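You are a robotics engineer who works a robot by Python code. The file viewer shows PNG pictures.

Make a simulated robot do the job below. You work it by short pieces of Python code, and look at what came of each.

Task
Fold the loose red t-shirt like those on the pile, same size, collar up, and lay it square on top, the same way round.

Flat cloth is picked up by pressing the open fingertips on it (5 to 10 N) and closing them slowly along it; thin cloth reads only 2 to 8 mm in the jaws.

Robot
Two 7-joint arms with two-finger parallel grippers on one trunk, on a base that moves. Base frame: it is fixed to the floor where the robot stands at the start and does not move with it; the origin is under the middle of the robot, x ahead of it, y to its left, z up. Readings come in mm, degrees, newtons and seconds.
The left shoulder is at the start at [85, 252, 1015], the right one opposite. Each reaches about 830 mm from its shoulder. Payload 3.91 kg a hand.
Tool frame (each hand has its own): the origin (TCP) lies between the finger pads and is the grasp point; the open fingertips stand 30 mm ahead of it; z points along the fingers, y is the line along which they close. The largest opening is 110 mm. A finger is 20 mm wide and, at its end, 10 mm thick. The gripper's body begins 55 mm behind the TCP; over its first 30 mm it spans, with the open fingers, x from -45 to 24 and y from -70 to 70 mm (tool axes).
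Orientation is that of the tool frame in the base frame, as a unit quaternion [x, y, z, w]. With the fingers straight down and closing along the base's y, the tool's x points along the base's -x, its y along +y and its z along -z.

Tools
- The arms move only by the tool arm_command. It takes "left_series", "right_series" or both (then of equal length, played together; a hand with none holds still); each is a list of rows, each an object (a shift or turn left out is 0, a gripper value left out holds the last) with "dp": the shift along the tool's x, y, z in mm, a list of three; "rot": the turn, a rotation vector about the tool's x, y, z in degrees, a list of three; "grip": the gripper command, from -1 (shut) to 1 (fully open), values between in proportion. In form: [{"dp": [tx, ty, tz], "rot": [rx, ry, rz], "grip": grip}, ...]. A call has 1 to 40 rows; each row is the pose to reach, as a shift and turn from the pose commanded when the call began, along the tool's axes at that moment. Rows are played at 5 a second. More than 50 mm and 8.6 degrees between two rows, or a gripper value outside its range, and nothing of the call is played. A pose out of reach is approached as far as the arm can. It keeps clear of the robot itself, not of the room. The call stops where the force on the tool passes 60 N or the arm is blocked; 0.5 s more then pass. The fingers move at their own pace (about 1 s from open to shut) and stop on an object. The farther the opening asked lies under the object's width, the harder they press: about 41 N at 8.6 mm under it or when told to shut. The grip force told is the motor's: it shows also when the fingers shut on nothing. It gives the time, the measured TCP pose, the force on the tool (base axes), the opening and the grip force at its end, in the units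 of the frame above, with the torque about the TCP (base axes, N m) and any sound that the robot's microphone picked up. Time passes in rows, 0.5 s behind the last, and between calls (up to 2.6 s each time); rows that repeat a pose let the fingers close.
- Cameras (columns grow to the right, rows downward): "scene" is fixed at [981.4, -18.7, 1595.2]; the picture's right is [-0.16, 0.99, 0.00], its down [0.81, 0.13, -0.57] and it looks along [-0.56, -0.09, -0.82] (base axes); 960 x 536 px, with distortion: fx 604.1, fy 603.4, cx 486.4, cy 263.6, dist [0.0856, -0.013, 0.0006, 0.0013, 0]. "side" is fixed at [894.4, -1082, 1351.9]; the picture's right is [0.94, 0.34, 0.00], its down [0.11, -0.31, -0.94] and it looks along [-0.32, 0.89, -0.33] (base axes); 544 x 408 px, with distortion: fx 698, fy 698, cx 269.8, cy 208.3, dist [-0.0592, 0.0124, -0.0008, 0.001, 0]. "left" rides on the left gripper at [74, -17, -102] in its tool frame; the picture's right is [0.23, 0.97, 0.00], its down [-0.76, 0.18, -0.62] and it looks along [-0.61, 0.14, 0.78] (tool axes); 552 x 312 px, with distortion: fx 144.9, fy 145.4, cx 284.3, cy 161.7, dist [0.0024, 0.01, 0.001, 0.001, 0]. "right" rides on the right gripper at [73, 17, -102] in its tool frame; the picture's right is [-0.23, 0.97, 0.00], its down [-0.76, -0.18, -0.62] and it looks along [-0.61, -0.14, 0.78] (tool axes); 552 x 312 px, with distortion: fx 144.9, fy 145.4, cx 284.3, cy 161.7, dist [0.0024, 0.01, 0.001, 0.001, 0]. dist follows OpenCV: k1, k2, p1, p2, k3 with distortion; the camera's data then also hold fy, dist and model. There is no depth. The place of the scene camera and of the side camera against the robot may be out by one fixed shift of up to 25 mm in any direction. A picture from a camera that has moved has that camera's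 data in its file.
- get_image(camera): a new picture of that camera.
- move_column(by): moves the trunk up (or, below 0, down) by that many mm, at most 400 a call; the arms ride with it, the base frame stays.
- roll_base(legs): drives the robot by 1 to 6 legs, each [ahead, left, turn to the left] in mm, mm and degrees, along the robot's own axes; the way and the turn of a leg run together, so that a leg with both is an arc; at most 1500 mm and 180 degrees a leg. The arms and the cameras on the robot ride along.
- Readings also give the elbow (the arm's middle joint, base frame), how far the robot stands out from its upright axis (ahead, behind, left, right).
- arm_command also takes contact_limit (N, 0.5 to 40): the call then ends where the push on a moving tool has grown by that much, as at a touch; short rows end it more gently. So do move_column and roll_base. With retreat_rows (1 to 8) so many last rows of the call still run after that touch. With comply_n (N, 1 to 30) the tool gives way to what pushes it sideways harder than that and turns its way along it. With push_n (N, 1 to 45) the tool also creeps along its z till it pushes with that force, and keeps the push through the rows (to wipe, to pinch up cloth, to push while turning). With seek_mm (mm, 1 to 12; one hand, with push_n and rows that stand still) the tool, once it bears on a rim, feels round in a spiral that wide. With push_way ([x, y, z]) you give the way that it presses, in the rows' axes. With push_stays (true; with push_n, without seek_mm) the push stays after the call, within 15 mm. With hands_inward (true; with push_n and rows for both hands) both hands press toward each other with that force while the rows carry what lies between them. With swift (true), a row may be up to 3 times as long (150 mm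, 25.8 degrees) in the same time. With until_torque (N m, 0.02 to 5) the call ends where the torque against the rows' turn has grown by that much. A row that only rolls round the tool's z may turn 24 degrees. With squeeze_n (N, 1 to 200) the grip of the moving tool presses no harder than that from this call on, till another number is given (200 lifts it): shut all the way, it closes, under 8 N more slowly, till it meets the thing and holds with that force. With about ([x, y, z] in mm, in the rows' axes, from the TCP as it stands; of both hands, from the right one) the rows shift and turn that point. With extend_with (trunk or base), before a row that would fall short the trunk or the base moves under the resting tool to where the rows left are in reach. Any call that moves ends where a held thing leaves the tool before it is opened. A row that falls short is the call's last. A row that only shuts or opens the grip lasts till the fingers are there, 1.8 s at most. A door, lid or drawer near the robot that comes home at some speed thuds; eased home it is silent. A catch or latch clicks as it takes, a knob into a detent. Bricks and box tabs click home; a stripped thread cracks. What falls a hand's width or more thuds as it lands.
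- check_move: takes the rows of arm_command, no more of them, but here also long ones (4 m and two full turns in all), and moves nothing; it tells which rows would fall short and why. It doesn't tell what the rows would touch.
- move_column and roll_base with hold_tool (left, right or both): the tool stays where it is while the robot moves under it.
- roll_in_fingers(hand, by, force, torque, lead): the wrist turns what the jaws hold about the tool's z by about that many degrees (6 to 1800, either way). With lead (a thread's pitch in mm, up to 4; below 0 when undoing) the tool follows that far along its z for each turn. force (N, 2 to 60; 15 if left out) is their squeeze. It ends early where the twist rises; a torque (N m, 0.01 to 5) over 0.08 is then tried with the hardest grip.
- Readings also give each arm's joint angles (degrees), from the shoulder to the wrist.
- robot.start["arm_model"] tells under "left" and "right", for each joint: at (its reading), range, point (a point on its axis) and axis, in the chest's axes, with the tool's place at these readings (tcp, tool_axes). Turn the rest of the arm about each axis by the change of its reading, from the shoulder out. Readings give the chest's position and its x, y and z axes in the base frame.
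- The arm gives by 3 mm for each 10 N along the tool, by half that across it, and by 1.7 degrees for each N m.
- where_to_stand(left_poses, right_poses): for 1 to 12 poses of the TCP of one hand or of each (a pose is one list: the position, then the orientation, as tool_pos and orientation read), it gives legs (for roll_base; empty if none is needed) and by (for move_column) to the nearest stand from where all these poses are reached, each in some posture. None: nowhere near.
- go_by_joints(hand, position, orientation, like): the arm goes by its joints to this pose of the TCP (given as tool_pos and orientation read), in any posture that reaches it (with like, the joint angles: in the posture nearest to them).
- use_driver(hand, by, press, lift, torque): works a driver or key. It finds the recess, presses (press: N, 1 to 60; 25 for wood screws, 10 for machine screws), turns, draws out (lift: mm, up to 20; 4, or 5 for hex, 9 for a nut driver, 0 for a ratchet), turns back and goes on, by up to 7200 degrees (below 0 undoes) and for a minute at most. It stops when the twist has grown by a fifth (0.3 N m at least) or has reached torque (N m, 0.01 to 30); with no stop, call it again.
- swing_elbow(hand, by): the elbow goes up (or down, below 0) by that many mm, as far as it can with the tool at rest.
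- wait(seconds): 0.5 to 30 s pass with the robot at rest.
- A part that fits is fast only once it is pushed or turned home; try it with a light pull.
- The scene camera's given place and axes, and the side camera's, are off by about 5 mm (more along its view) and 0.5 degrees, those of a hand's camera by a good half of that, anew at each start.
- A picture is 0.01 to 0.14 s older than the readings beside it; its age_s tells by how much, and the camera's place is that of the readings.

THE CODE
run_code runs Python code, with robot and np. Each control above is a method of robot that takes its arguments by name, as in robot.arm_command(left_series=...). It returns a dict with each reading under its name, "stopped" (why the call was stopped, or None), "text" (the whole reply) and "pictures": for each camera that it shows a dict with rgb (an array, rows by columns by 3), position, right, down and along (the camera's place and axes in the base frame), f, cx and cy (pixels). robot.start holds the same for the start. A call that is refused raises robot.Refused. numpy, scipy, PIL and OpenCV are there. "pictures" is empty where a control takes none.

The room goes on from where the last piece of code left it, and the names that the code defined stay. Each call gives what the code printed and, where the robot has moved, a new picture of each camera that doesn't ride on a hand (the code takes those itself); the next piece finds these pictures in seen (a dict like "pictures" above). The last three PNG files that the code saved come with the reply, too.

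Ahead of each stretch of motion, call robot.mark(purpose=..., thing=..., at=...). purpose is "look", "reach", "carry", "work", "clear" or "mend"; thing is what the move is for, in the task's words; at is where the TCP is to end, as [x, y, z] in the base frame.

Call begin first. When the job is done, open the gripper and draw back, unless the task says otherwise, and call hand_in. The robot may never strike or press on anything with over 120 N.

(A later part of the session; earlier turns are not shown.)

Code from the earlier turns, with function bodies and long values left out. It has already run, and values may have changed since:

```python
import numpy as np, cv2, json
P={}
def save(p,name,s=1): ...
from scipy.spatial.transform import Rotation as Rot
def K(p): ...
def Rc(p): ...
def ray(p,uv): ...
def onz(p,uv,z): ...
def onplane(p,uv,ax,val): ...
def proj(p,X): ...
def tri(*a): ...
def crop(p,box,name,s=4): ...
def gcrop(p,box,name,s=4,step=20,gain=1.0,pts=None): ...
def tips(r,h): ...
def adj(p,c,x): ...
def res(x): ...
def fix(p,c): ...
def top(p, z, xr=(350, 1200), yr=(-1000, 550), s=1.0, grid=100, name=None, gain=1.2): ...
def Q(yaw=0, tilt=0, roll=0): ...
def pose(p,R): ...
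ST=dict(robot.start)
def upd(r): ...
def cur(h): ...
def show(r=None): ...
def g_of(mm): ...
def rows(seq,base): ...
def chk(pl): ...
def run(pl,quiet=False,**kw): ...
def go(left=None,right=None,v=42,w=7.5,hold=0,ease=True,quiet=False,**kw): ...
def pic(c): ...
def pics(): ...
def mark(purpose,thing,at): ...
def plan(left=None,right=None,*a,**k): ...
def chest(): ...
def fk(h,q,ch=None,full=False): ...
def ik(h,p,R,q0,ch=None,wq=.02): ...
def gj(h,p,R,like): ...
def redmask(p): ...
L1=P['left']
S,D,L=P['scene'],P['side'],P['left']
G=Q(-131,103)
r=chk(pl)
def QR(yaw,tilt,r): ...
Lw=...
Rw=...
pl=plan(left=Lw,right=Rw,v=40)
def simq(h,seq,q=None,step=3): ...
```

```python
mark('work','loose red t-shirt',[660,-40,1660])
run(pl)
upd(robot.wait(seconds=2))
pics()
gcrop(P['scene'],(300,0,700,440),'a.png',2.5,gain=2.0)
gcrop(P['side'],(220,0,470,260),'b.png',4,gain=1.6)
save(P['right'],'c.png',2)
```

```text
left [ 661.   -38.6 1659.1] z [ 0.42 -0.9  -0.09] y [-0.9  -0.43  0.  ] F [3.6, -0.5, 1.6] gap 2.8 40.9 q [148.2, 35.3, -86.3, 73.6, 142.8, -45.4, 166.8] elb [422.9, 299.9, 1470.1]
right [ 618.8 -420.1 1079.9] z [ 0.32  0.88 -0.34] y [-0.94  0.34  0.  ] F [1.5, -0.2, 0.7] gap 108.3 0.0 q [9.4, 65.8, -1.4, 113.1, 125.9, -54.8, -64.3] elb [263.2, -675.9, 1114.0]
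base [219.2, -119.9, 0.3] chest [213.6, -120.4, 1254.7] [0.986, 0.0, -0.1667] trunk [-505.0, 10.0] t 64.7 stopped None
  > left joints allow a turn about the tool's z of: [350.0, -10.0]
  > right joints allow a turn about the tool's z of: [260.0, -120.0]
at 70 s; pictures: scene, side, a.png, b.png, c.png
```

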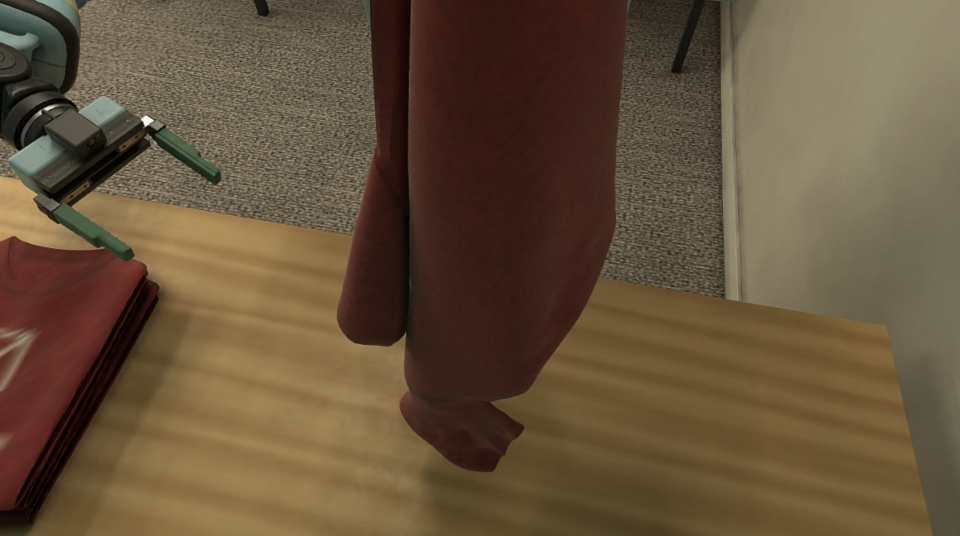

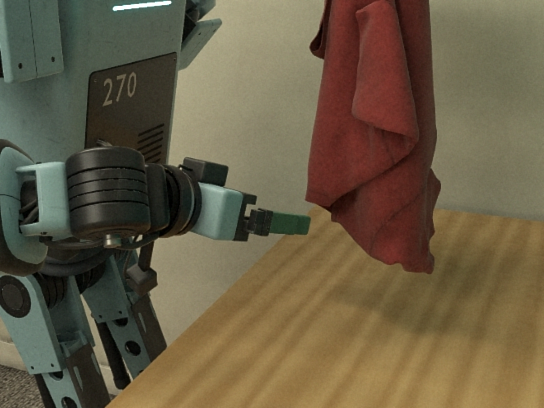

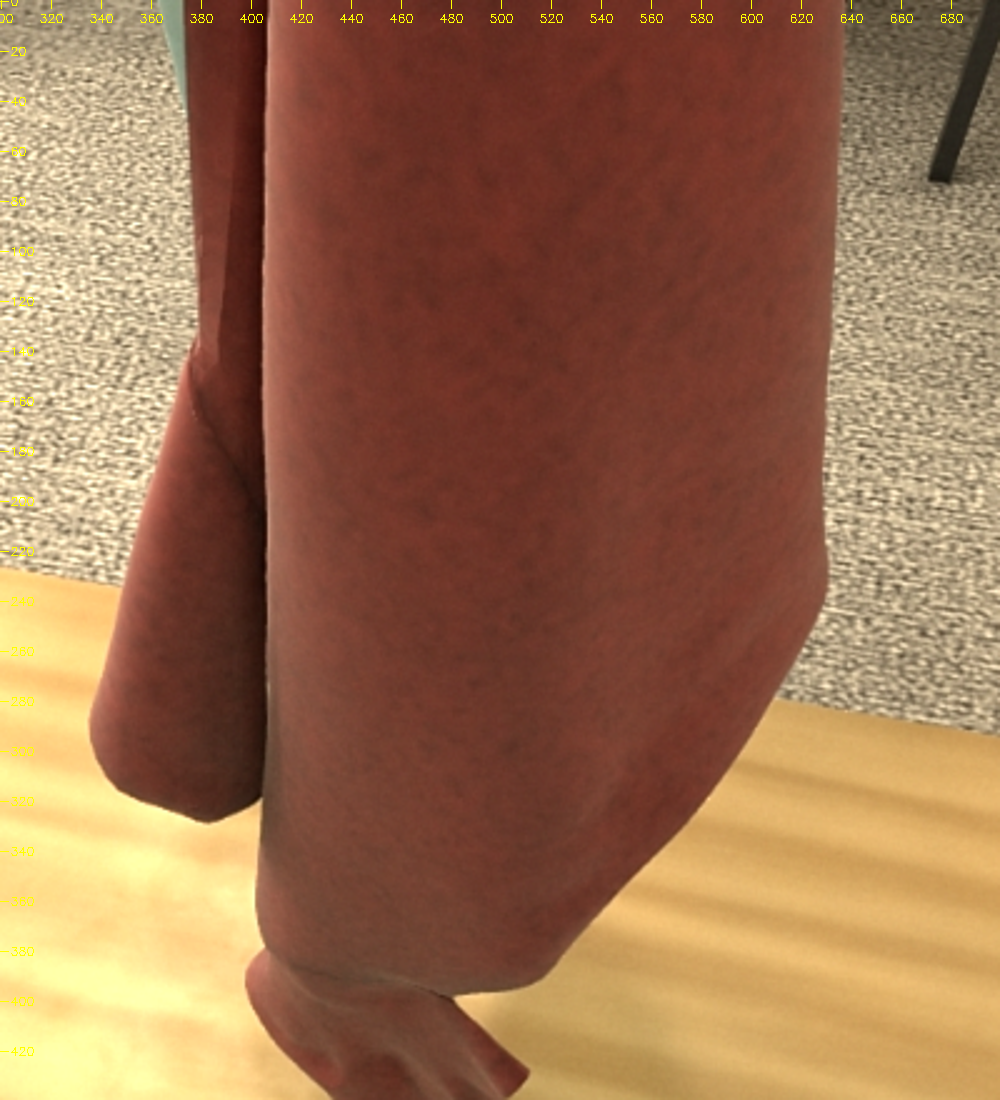

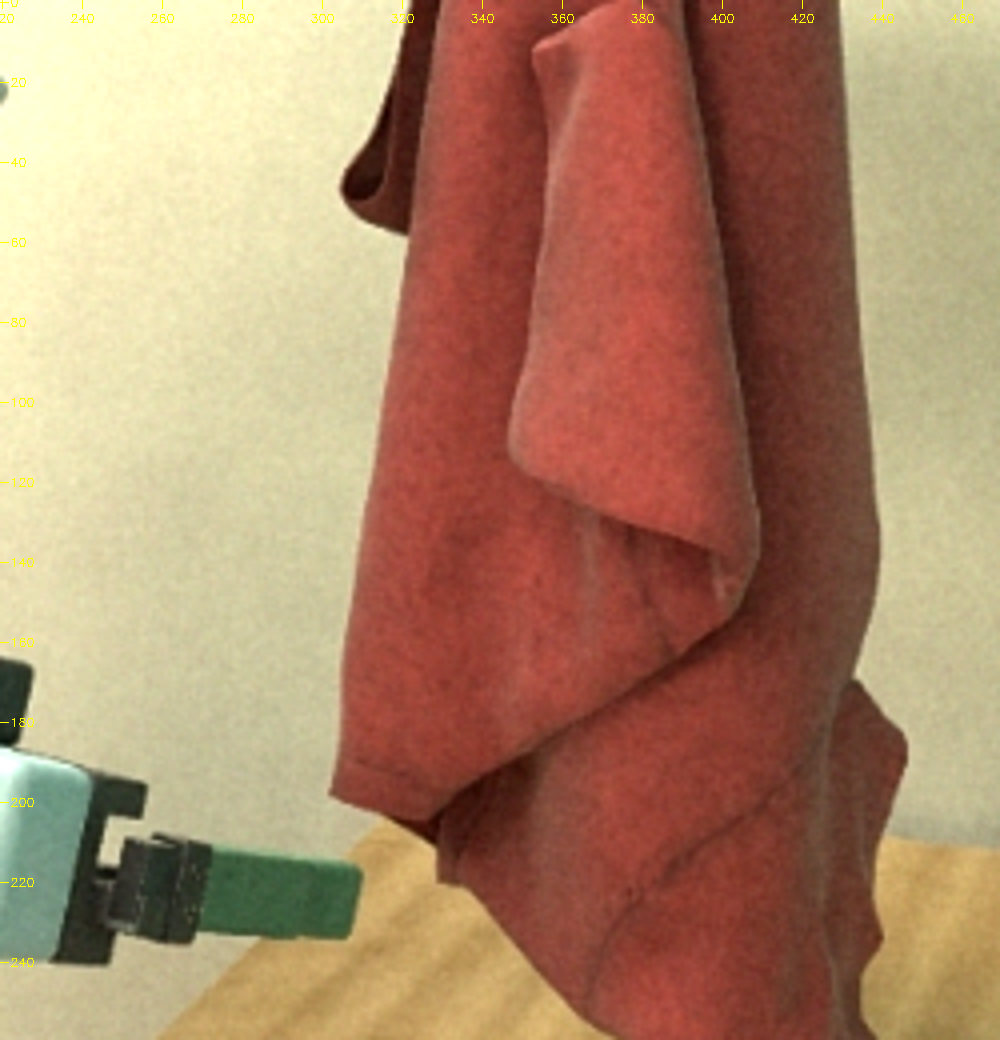

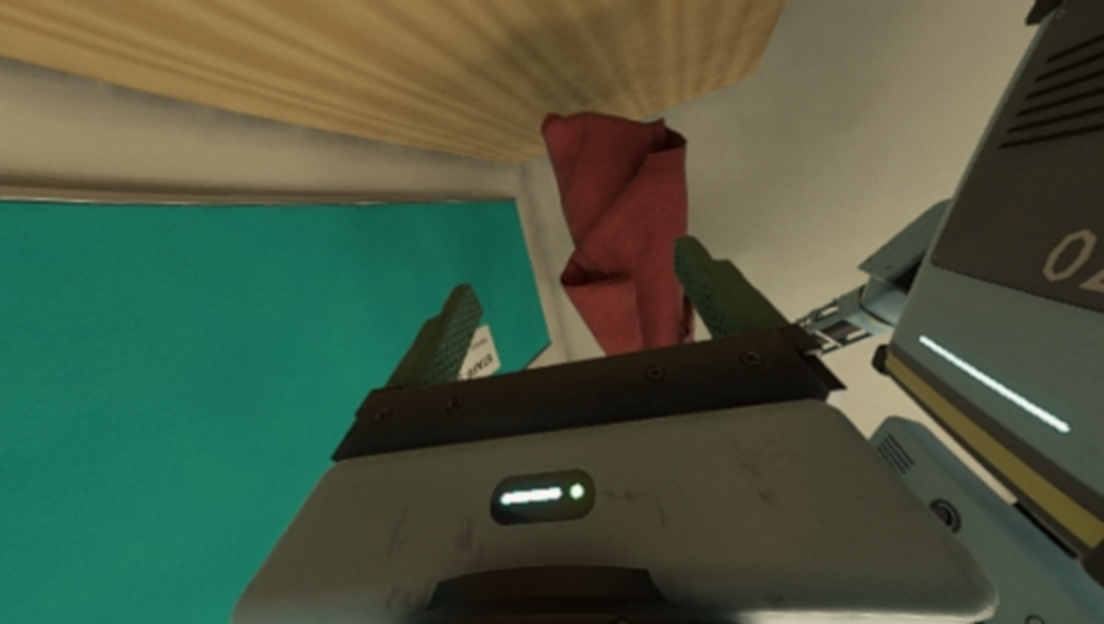

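```python
pics();S,D,Rr=P['scene'],P['side'],P['right']
gcrop(S,(300,100,660,500),'a.png',2.5,gain=2.0)
gcrop(D,(280,0,470,290),'b.png',4,gain=1.6)
gcrop(Rr,(250,40,370,190),'c.png',7,gain=2.0)
```

```text
at 71 s; pictures: a.png, b.png, c.png
```

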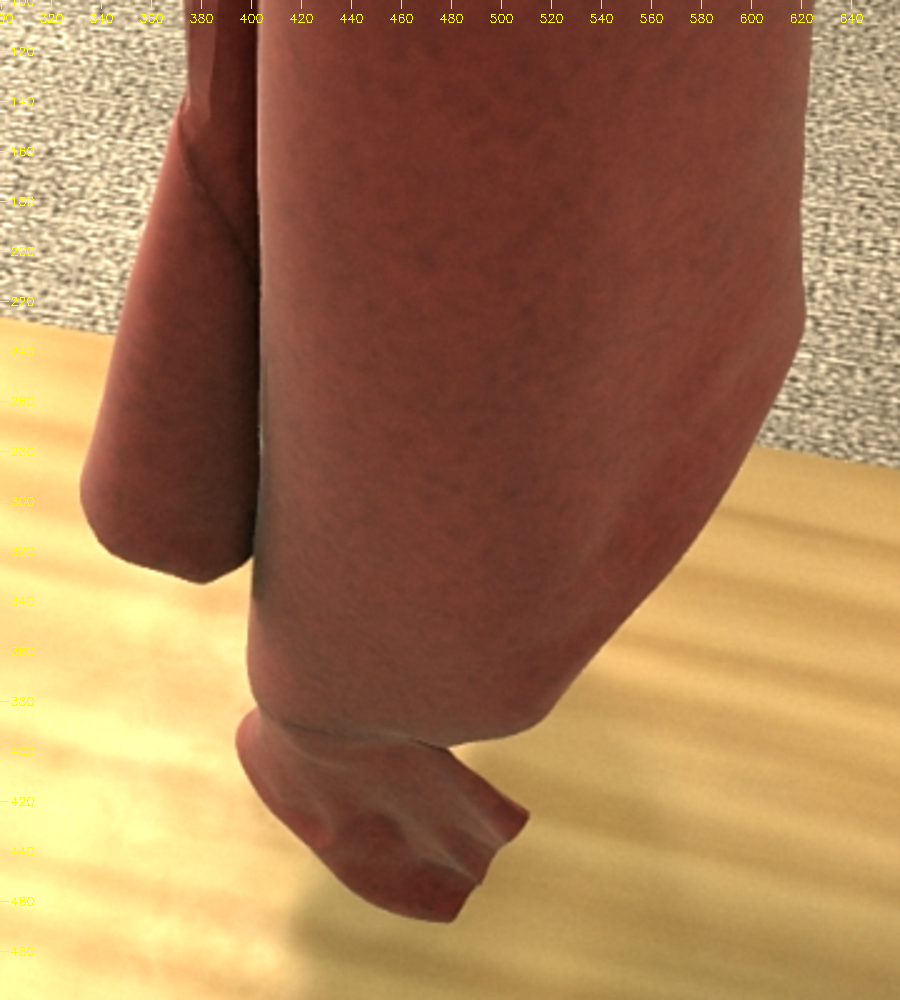

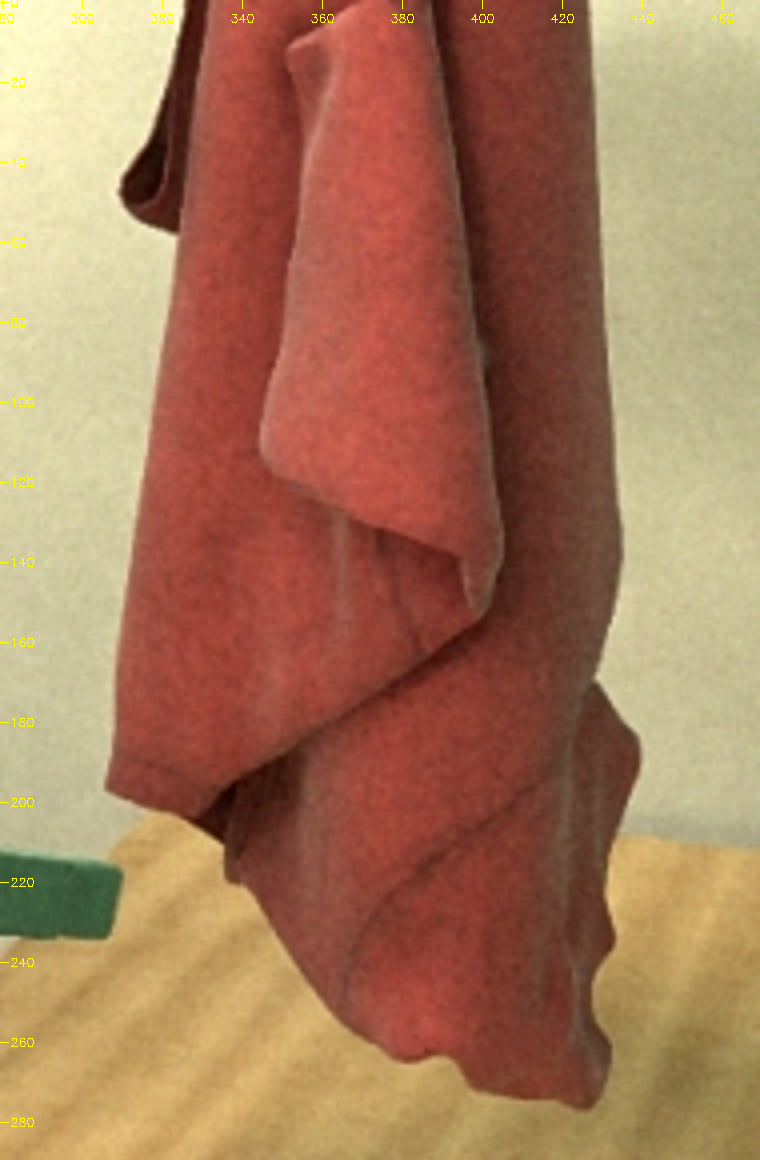

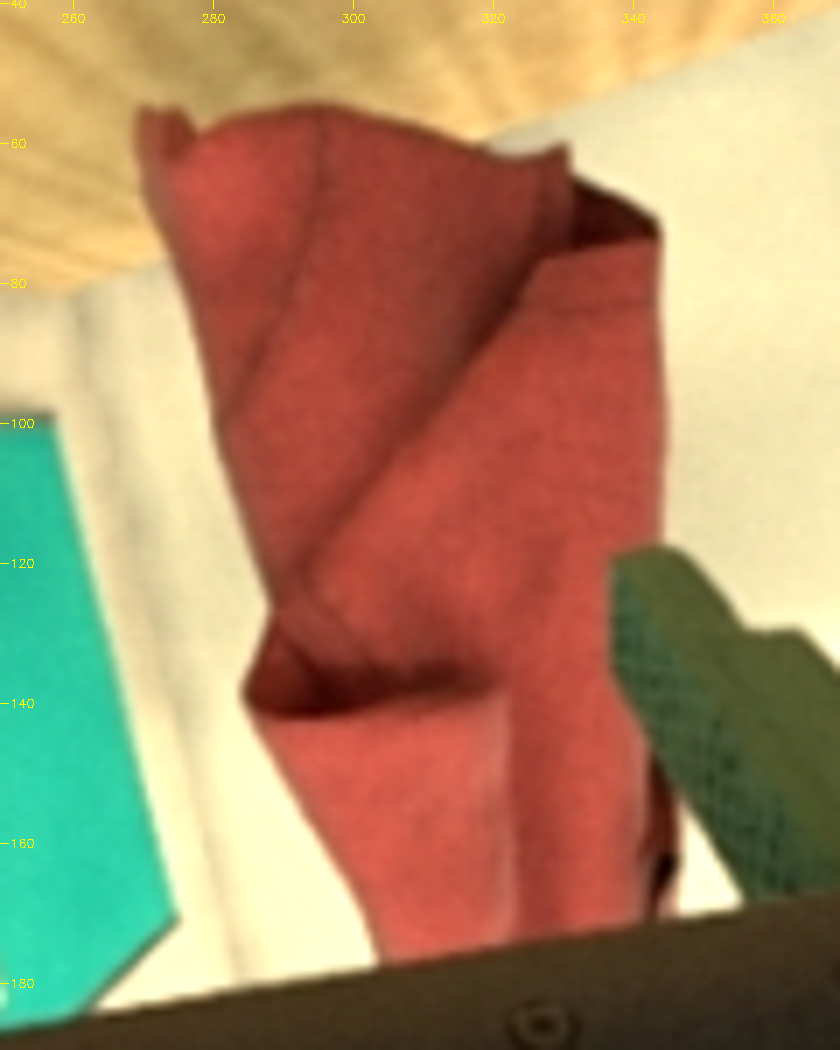

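```python
print('T',tri((D,(345,115)),(Rr,(322,138))))
print('F',tri((D,(404,138)),(Rr,(284.5,138.5))),tri((D,(404,138)),(Rr,(284.5,138.5)),(S,(345,318))))
print('F2',tri((D,(399,153)),(Rr,(289,126))),tri((D,(399,153)),(S,(381,332))))
print('S',tri((D,(386,163)),(Rr,(293,121))))
print('N',tri((D,(329,203)),(Rr,(327,76))),'back',tri((D,(306,197)),(Rr,(344,73))),'N2',tri((D,(337,219)),(Rr,(331,60))))
print('S2',tri((D,(366,256)),(Rr,(295,54))),'T2',tri((D,(427,276)),(S,(480,467))))
print('mid',tri((D,(390,137)),(S,(334,303))))
print('H2',[onplane(D,(313,52),1,y).round() for y in(-50,0,50)],tri((D,(310,48)),(Rr,(345,162))))
```

```text
T (array([ 648.8, -123.5, 1129.1]), [0.5, 0.5])
F (array([ 741.5, -162.8, 1110.4]), [2.9, 2.9]) (array([ 740.3, -169.1, 1111.1]), [3.4, 4.1, 1.9])
F2 (array([ 731.8, -136.4, 1081.9]), [3.5, 3.5]) (array([ 732.9, -143.6, 1086.1]), [1.7, 1.7])
S (array([ 715. , -142.7, 1069. ]), [2.0, 2.0])
N (array([620.8, -89.2, 981. ]), [3.1, 3.1]) back (array([581.4, -82.3, 984.8]), [2.4, 2.4]) N2 (array([615.8, -20.9, 932.7]), [1.2, 1.2])
S2 (array([ 687.2, -115.4,  914.2]), [1.8, 1.8]) T2 (array([773.3, -45.2, 865.9]), [2.0, 2.0])
mid (array([ 726.8, -183.3, 1116.6]), [1.9, 1.9])
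H2 [array([ 577.,  -50., 1206.]), array([ 562.,    0., 1200.]), array([ 546.,   50., 1194.])] (array([ 593.8, -104.6, 1214.9]), [5.8, 5.8])
at 71 s; pictures: none, as the robot has not moved
```

```python
def RZY(z,y):
    z=np.array(z,float);z/=np.linalg.norm(z);y=np.array(y,float);y-=z*(y@z);y/=np.linalg.norm(y)
    return Rot.from_matrix(np.c_[np.cross(y,z),y,z])
zt=np.array([.25,.46,.85]);G=RZY(zt,[-.5,-.87,0]);R0=np.array([690,-162,1122.])
pre=R0-zt*85+[0,-10,0]
pl=plan(right=[(pre,G,g_of(48))],v=35);r=chk(pl);simq('right',pl['right'],step=4)
if 'every row' in r['text']:
    mark('reach','sleeve of the loose t-shirt',R0)
    run(pl);pics();S,D,Rr=P['scene'],P['side'],P['right']
    pts=[[649,-124,1129],[741,-165,1110],[727,-183,1117],[715,-143,1069],R0]
    gcrop(Rr,(170,30,400,200),'c.png',5,gain=2.2,pts=proj(Rr,pts))
    gcrop(D,(280,0,470,290),'b.png',4,gain=1.6)
```

```text
17 rows: every row is in reach
[ 629. -377. 1074.] [ 19.  53. -10. 105. 134. -62. -60.] 0.0 elb [ 294. -636. 1056.]
[ 642. -322. 1066.] [ 22.  38. -16.  95. 145. -66. -55.] 0.0 elb [ 320. -569.  996.]
[ 655. -267. 1058.] [ 23.  22. -19.  86. 156. -69. -51.] 0.0 elb [ 332. -488.  954.]
[ 668. -216. 1050.] [ 21.   5. -18.  78. 163. -70. -44.] 0.0 elb [ 329. -393.  932.]
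[ 669. -211. 1050.] [ 21.   3. -18.  78. 163. -70. -43.] 0.0 elb [ 327. -383.  931.]
left [ 661.5  -37.8 1659. ] z [ 0.42 -0.9  -0.08] y [-0.91 -0.42  0.  ] F [3.8, -0.2, 2.0] gap 2.8 40.6 q [147.9, 35.5, -86.2, 73.8, 142.9, -45.1, 166.6] elb [423.0, 299.8, 1468.0]
right [ 669.6 -211.2 1050.1] z [0.25 0.46 0.85] y [-0.43 -0.73  0.52] F [1.4, -0.6, 0.5] gap 49.4 0.1 q [19.4, -5.6, -5.6, 77.2, 148.9, -74.7, -33.6] elb [319.1, -337.1, 931.0]
base [219.2, -119.9, 0.3] chest [213.3, -120.4, 1254.9] [0.9862, 0.0, -0.1657] trunk [-505.0, 10.0] t 74.8 stopped None
  > right joints allow a turn about the tool's z of: [210.0, 0.0]
at 75 s; pictures: scene, side, c.png, b.png
```

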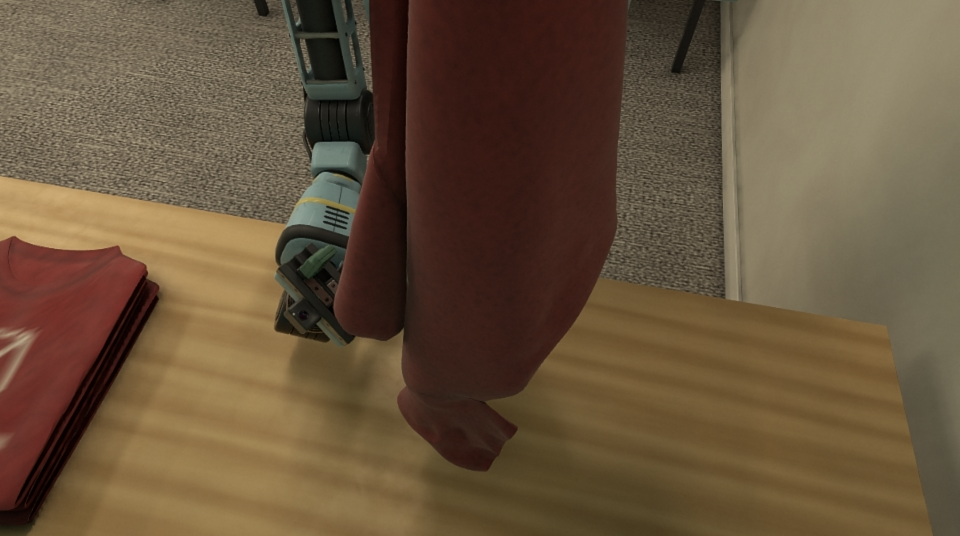

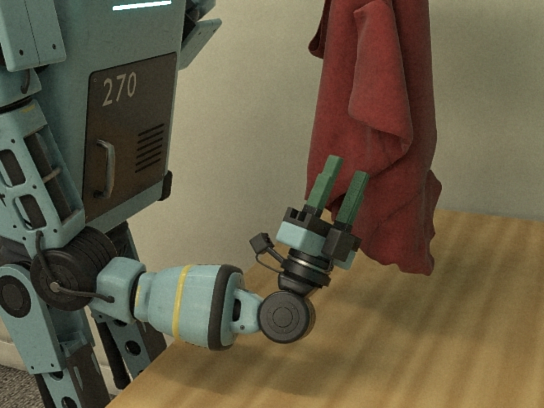

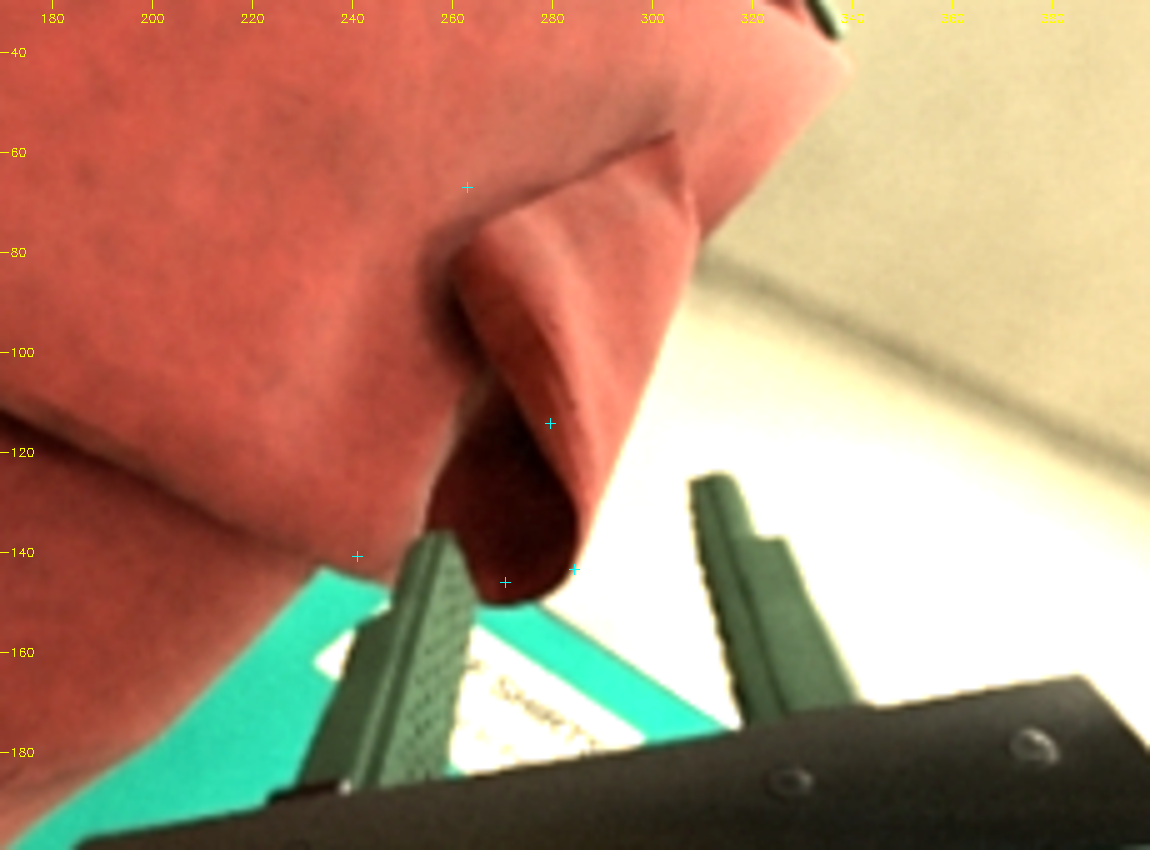

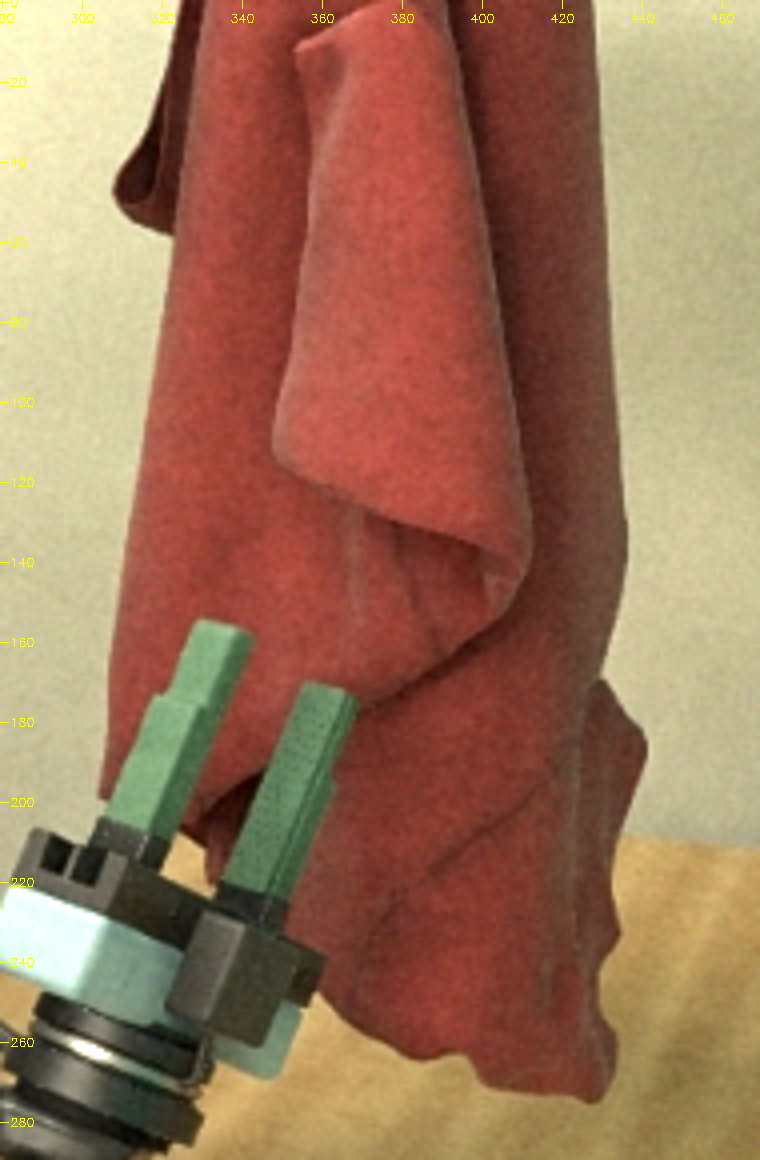

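```python
def densify(pl,n=20): 
    pl=np.array(pl,float);return np.concatenate([np.linspace(a,b,n) for a,b in zip(pl[:-1],pl[1:])])
def oncurve(p1,uv,p2,poly):
    best=min((tri((p1,uv),(p2,w)) for w in densify(poly,12)),key=lambda t:t[1][0]);return best
rim=[(260,84),(266,99),(273,111),(280,122),(284.5,131),(285,140),(280,148),(270,150)]
for uv in[(349,115),(362,122),(375,128),(388,132),(399,135),(407,141)]: print(uv,oncurve(D,uv,Rr,rim))
print('S',oncurve(D,(389,162),Rr,[(215,135),(233,142),(247,146)]))
print('bulge',oncurve(D,(404,150),Rr,[(262,110),(256,128),(250,146)]))
print(tips(ST,'right'),proj(D,tips(ST,'right')))
```

```text
(349, 115) (array([ 660.8, -126.5, 1126.9]), [6.8, 6.8])
(362, 122) (array([ 675.6, -132.9, 1123.4]), [0.1, 0.1])
(375, 128) (array([ 700.2, -162.2, 1123.2]), [0.1, 0.1])
(388, 132) (array([ 721. , -178.3, 1122.9]), [0.2, 0.2])
(399, 135) (array([ 736.1, -178.8, 1119.9]), [0.3, 0.3])
(407, 141) (array([ 745.5, -170.9, 1111.2]), [0.1, 0.1])
S (array([ 720.6, -150.1, 1073.3]), [1.7, 1.7])
bulge (array([ 737.4, -141.6, 1091.5]), [0.3, 0.3])
[array([ 689.85848881, -175.54044077, 1060.10397255]), array([ 664.20906954, -219.16655896, 1091.20427967])] [[363.03148698 174.95409485]
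 [337.00980498 158.88635433]]
at 75 s; pictures: none, as the robot has not moved
```

```python
go(right=[[689,-192,1088],[692,-184,1130]],v=15,quiet=True)
pic('right');gcrop(P['right'],(170,30,400,200),'b.png',4,gain=2.2)
go(right=[(None,None,-1)],hold=1)
pics();gcrop(P['right'],(170,30,400,200),'c.png',4,gain=2.2);gcrop(P['side'],(280,0,470,290),'a.png',3,gain=1.6)
```

```text
left [ 661.5  -37.6 1659. ] z [ 0.42 -0.9  -0.08] y [-0.91 -0.42  0.  ] F [3.7, -0.2, 1.8] gap 2.8 41.2 q [147.8, 35.5, -86.2, 73.8, 142.9, -45.1, 166.6] elb [423.0, 299.8, 1468.0]
right [ 691.5 -183.9 1129.7] z [0.25 0.46 0.85] y [-0.43 -0.73  0.52] F [1.5, -0.5, 0.7] gap 2.4 40.8 q [23.5, -7.9, -8.3, 85.8, 146.0, -62.0, -29.3] elb [341.0, -322.0, 939.8]
base [219.2, -119.9, 0.3] chest [213.1, -120.3, 1255.0] [0.9863, 0.0, -0.1651] trunk [-505.0, 10.0] t 78.2 stopped None
  > right joints allow a turn about the tool's z of: [210.0, 0.0]
at 79 s; pictures: scene, side, b.png, c.png, a.png
```

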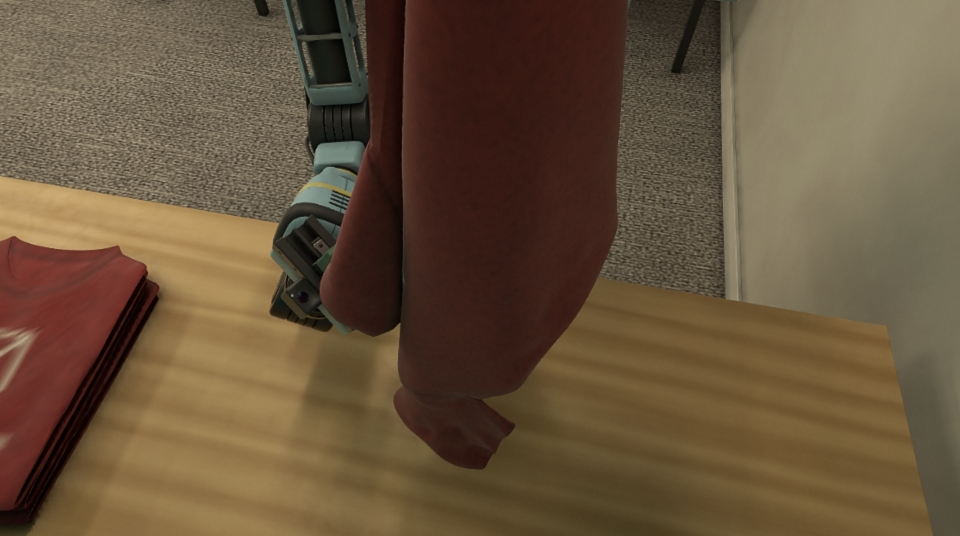

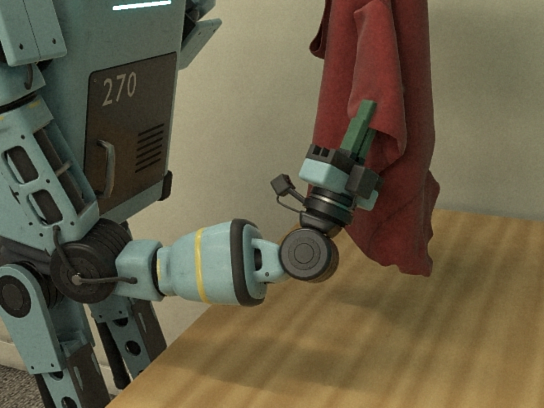

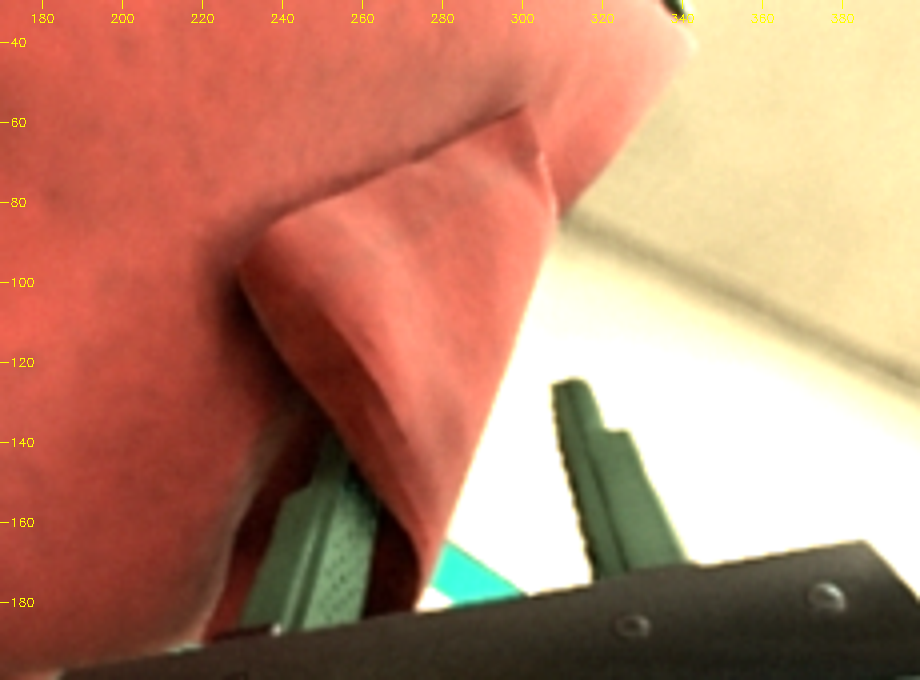

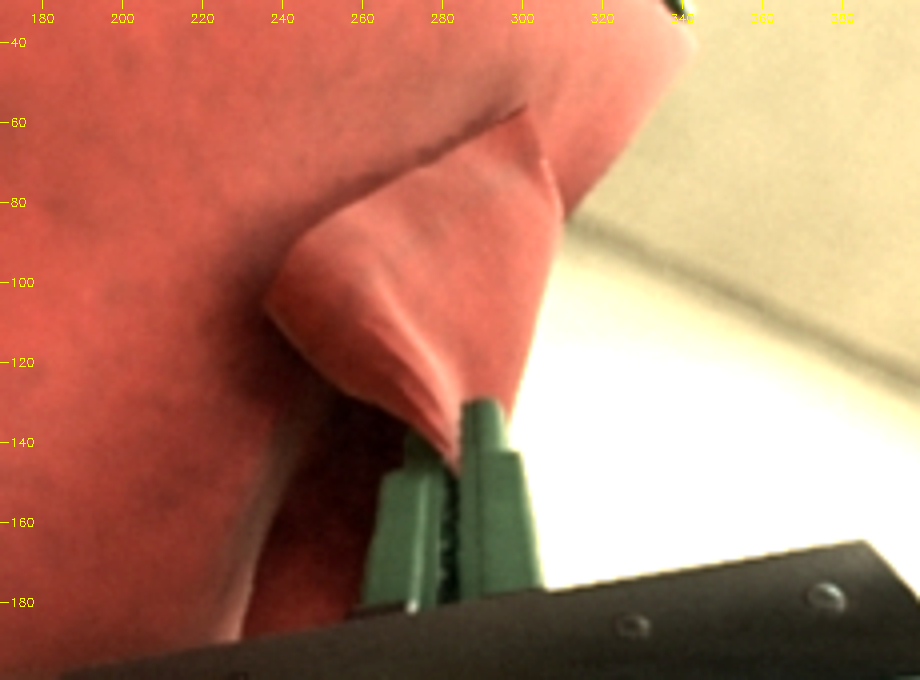

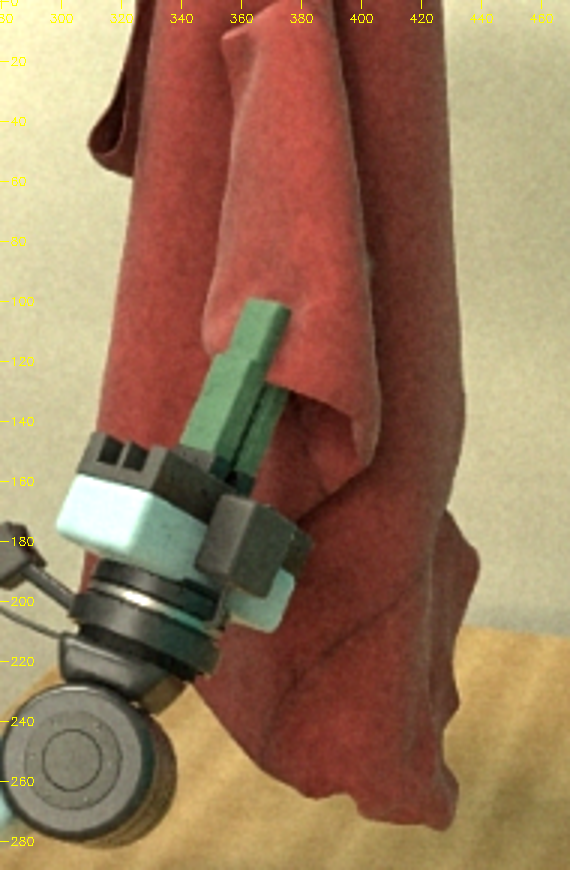

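```python
GRt=QR(70,75,180)
Lw=[([655,10,1600],QR(-68,82,-180)),([630,85,1480],QR(-70,78,-180)),([610,125,1400],QR(-70,75,-180))]
Rw=[([680,-290,1230],RZY([.4,.75,.5],[-.15,-.5,.85])),([640,-385,1390],RZY([.35,.93,.05],[.6,-.25,.75])),([610,-425,1480],GRt)]
pl=plan(left=Lw,right=Rw,v=30,w=7);r=chk(pl);simq('left',pl['left'],step=5);simq('right',pl['right'],step=5)
def grip_pt(p,R): return p+R.apply([0,0,15])
print([int(np.linalg.norm(grip_pt(*a[:2])-grip_pt(*b[:2]))) for a,b in zip(pl['left'],pl['right'])])
```

```text
21 rows: every row is in reach
[6.570e+02 1.000e+00 1.612e+03] [144.  44. -85.  82. 145. -48. 162.] 0.0 elb [ 417.  341. 1436.]
[ 640.   60. 1524.] [138.  59. -85.  97. 147. -49. 156.] 0.0 elb [ 387.  400. 1377.]
[ 623.  102. 1449.] [133.  70. -86. 107. 148. -50. 149.] 0.0 elb [ 350.  435. 1331.]
[ 611.  124. 1402.] [130.  77. -88. 112. 149. -51. 145.] 0.0 elb [ 323.  449. 1306.]
[ 610.  125. 1400.] [130.  77. -88. 112. 149. -51. 144.] 0.0 elb [ 321.  450. 1304.]
[ 683. -275. 1212.] [ 27.  27. -14. 112. 145. -31.   4.] 0.1 elb [ 349. -516.  973.]
[ 656. -357. 1335.] [ 51.  69. -24. 119. 155. -26.  55.] 0.1 elb [ 338. -679. 1172.]
[ 629. -403. 1427.] [ 82.  74. -34. 108. 143. -52. 113.] 0.1 elb [ 343. -688. 1243.]
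[ 611. -425. 1478.] [103.  69. -42.  96. 137. -73. 154.] 0.1 elb [ 371. -675. 1283.]
[ 610. -425. 1480.] [104.  68. -43.  95. 137. -74. 157.] 0.0 elb [ 373. -674. 1286.]
[524, 510, 493, 478, 464, 452, 440, 432, 428, 430, 436, 445, 454, 465, 477, 489, 501, 512, 521, 526, 528]
at 79 s; pictures: scene, side
```

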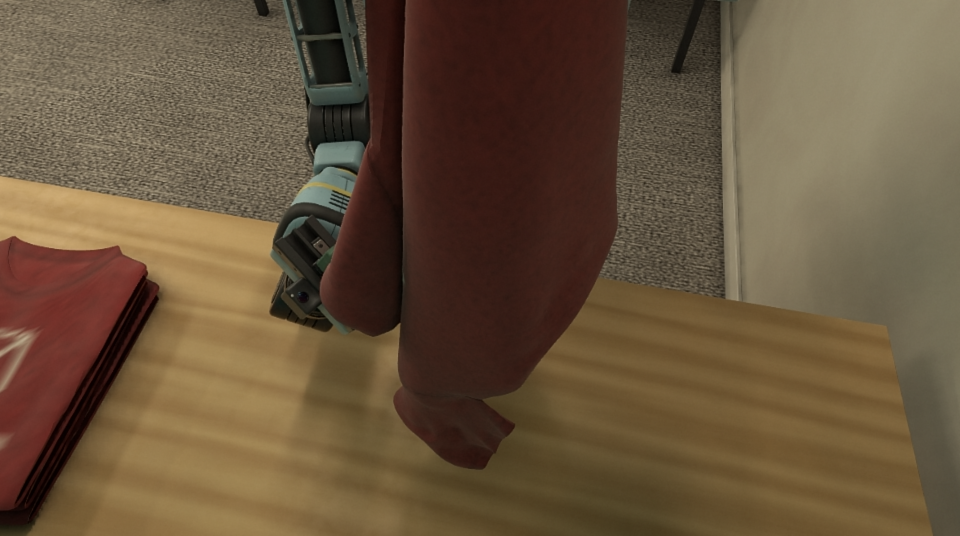

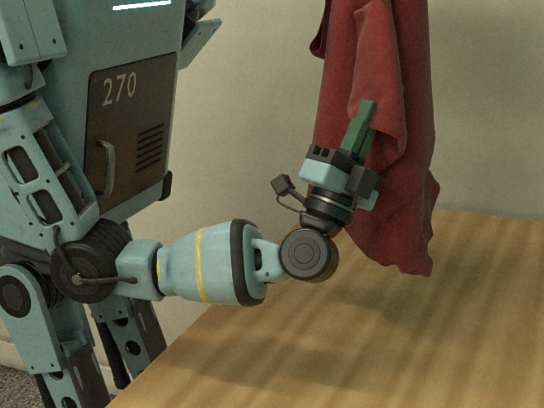

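```python
Lw=[([655,5,1600],QR(-66,82,-180)),([635,70,1490],QR(-64,78,-180)),([620,105,1410],QR(-62,72,-180))]
Rw=[([680,-290,1230],RZY([.4,.75,.5],[-.15,-.5,.85])),([645,-400,1400],RZY([.38,.92,.05],[.6,-.25,.75])),([620,-445,1490],QR(62,72,175))]
mark('work','loose red t-shirt',[620,-445,1490])
run(plan(left=Lw,right=Rw,v=30,w=7))
upd(robot.wait(seconds=1.5))
pics();gcrop(P['scene'],(0,0,960,536),'a.png',1.5,gain=1.8,step=50)
save(P['left'],'b.png',2);save(P['right'],'c.png',2)
```

```text
left [ 619.8  104.9 1410.3] z [ 0.44 -0.84 -0.31] y [-0.88 -0.47  0.  ] F [3.5, -1.1, 2.5] gap 2.8 40.4 q [135.8, 74.0, -91.2, 115.0, 135.7, -46.0, 160.9] elb [329.0, 443.1, 1324.0]
right [ 619.6 -445.8 1489.6] z [ 0.45  0.84 -0.31] y [ 0.89 -0.45  0.08] F [1.5, 0.4, -0.7] gap 2.4 41.0 q [106.6, 67.3, -40.9, 93.4, 128.1, -77.5, 158.6] elb [375.0, -671.9, 1294.0]
base [219.2, -119.9, 0.3] chest [212.4, -120.3, 1255.7] [0.9869, 0.0, -0.1614] trunk [-505.0, 10.0] t 83.3 stopped None
  > left joints allow a turn about the tool's z of: [340.0, -10.0]
  > right joints allow a turn about the tool's z of: [10.0, -340.0]
at 87 s; pictures: scene, side, a.png, b.png, c.png
```

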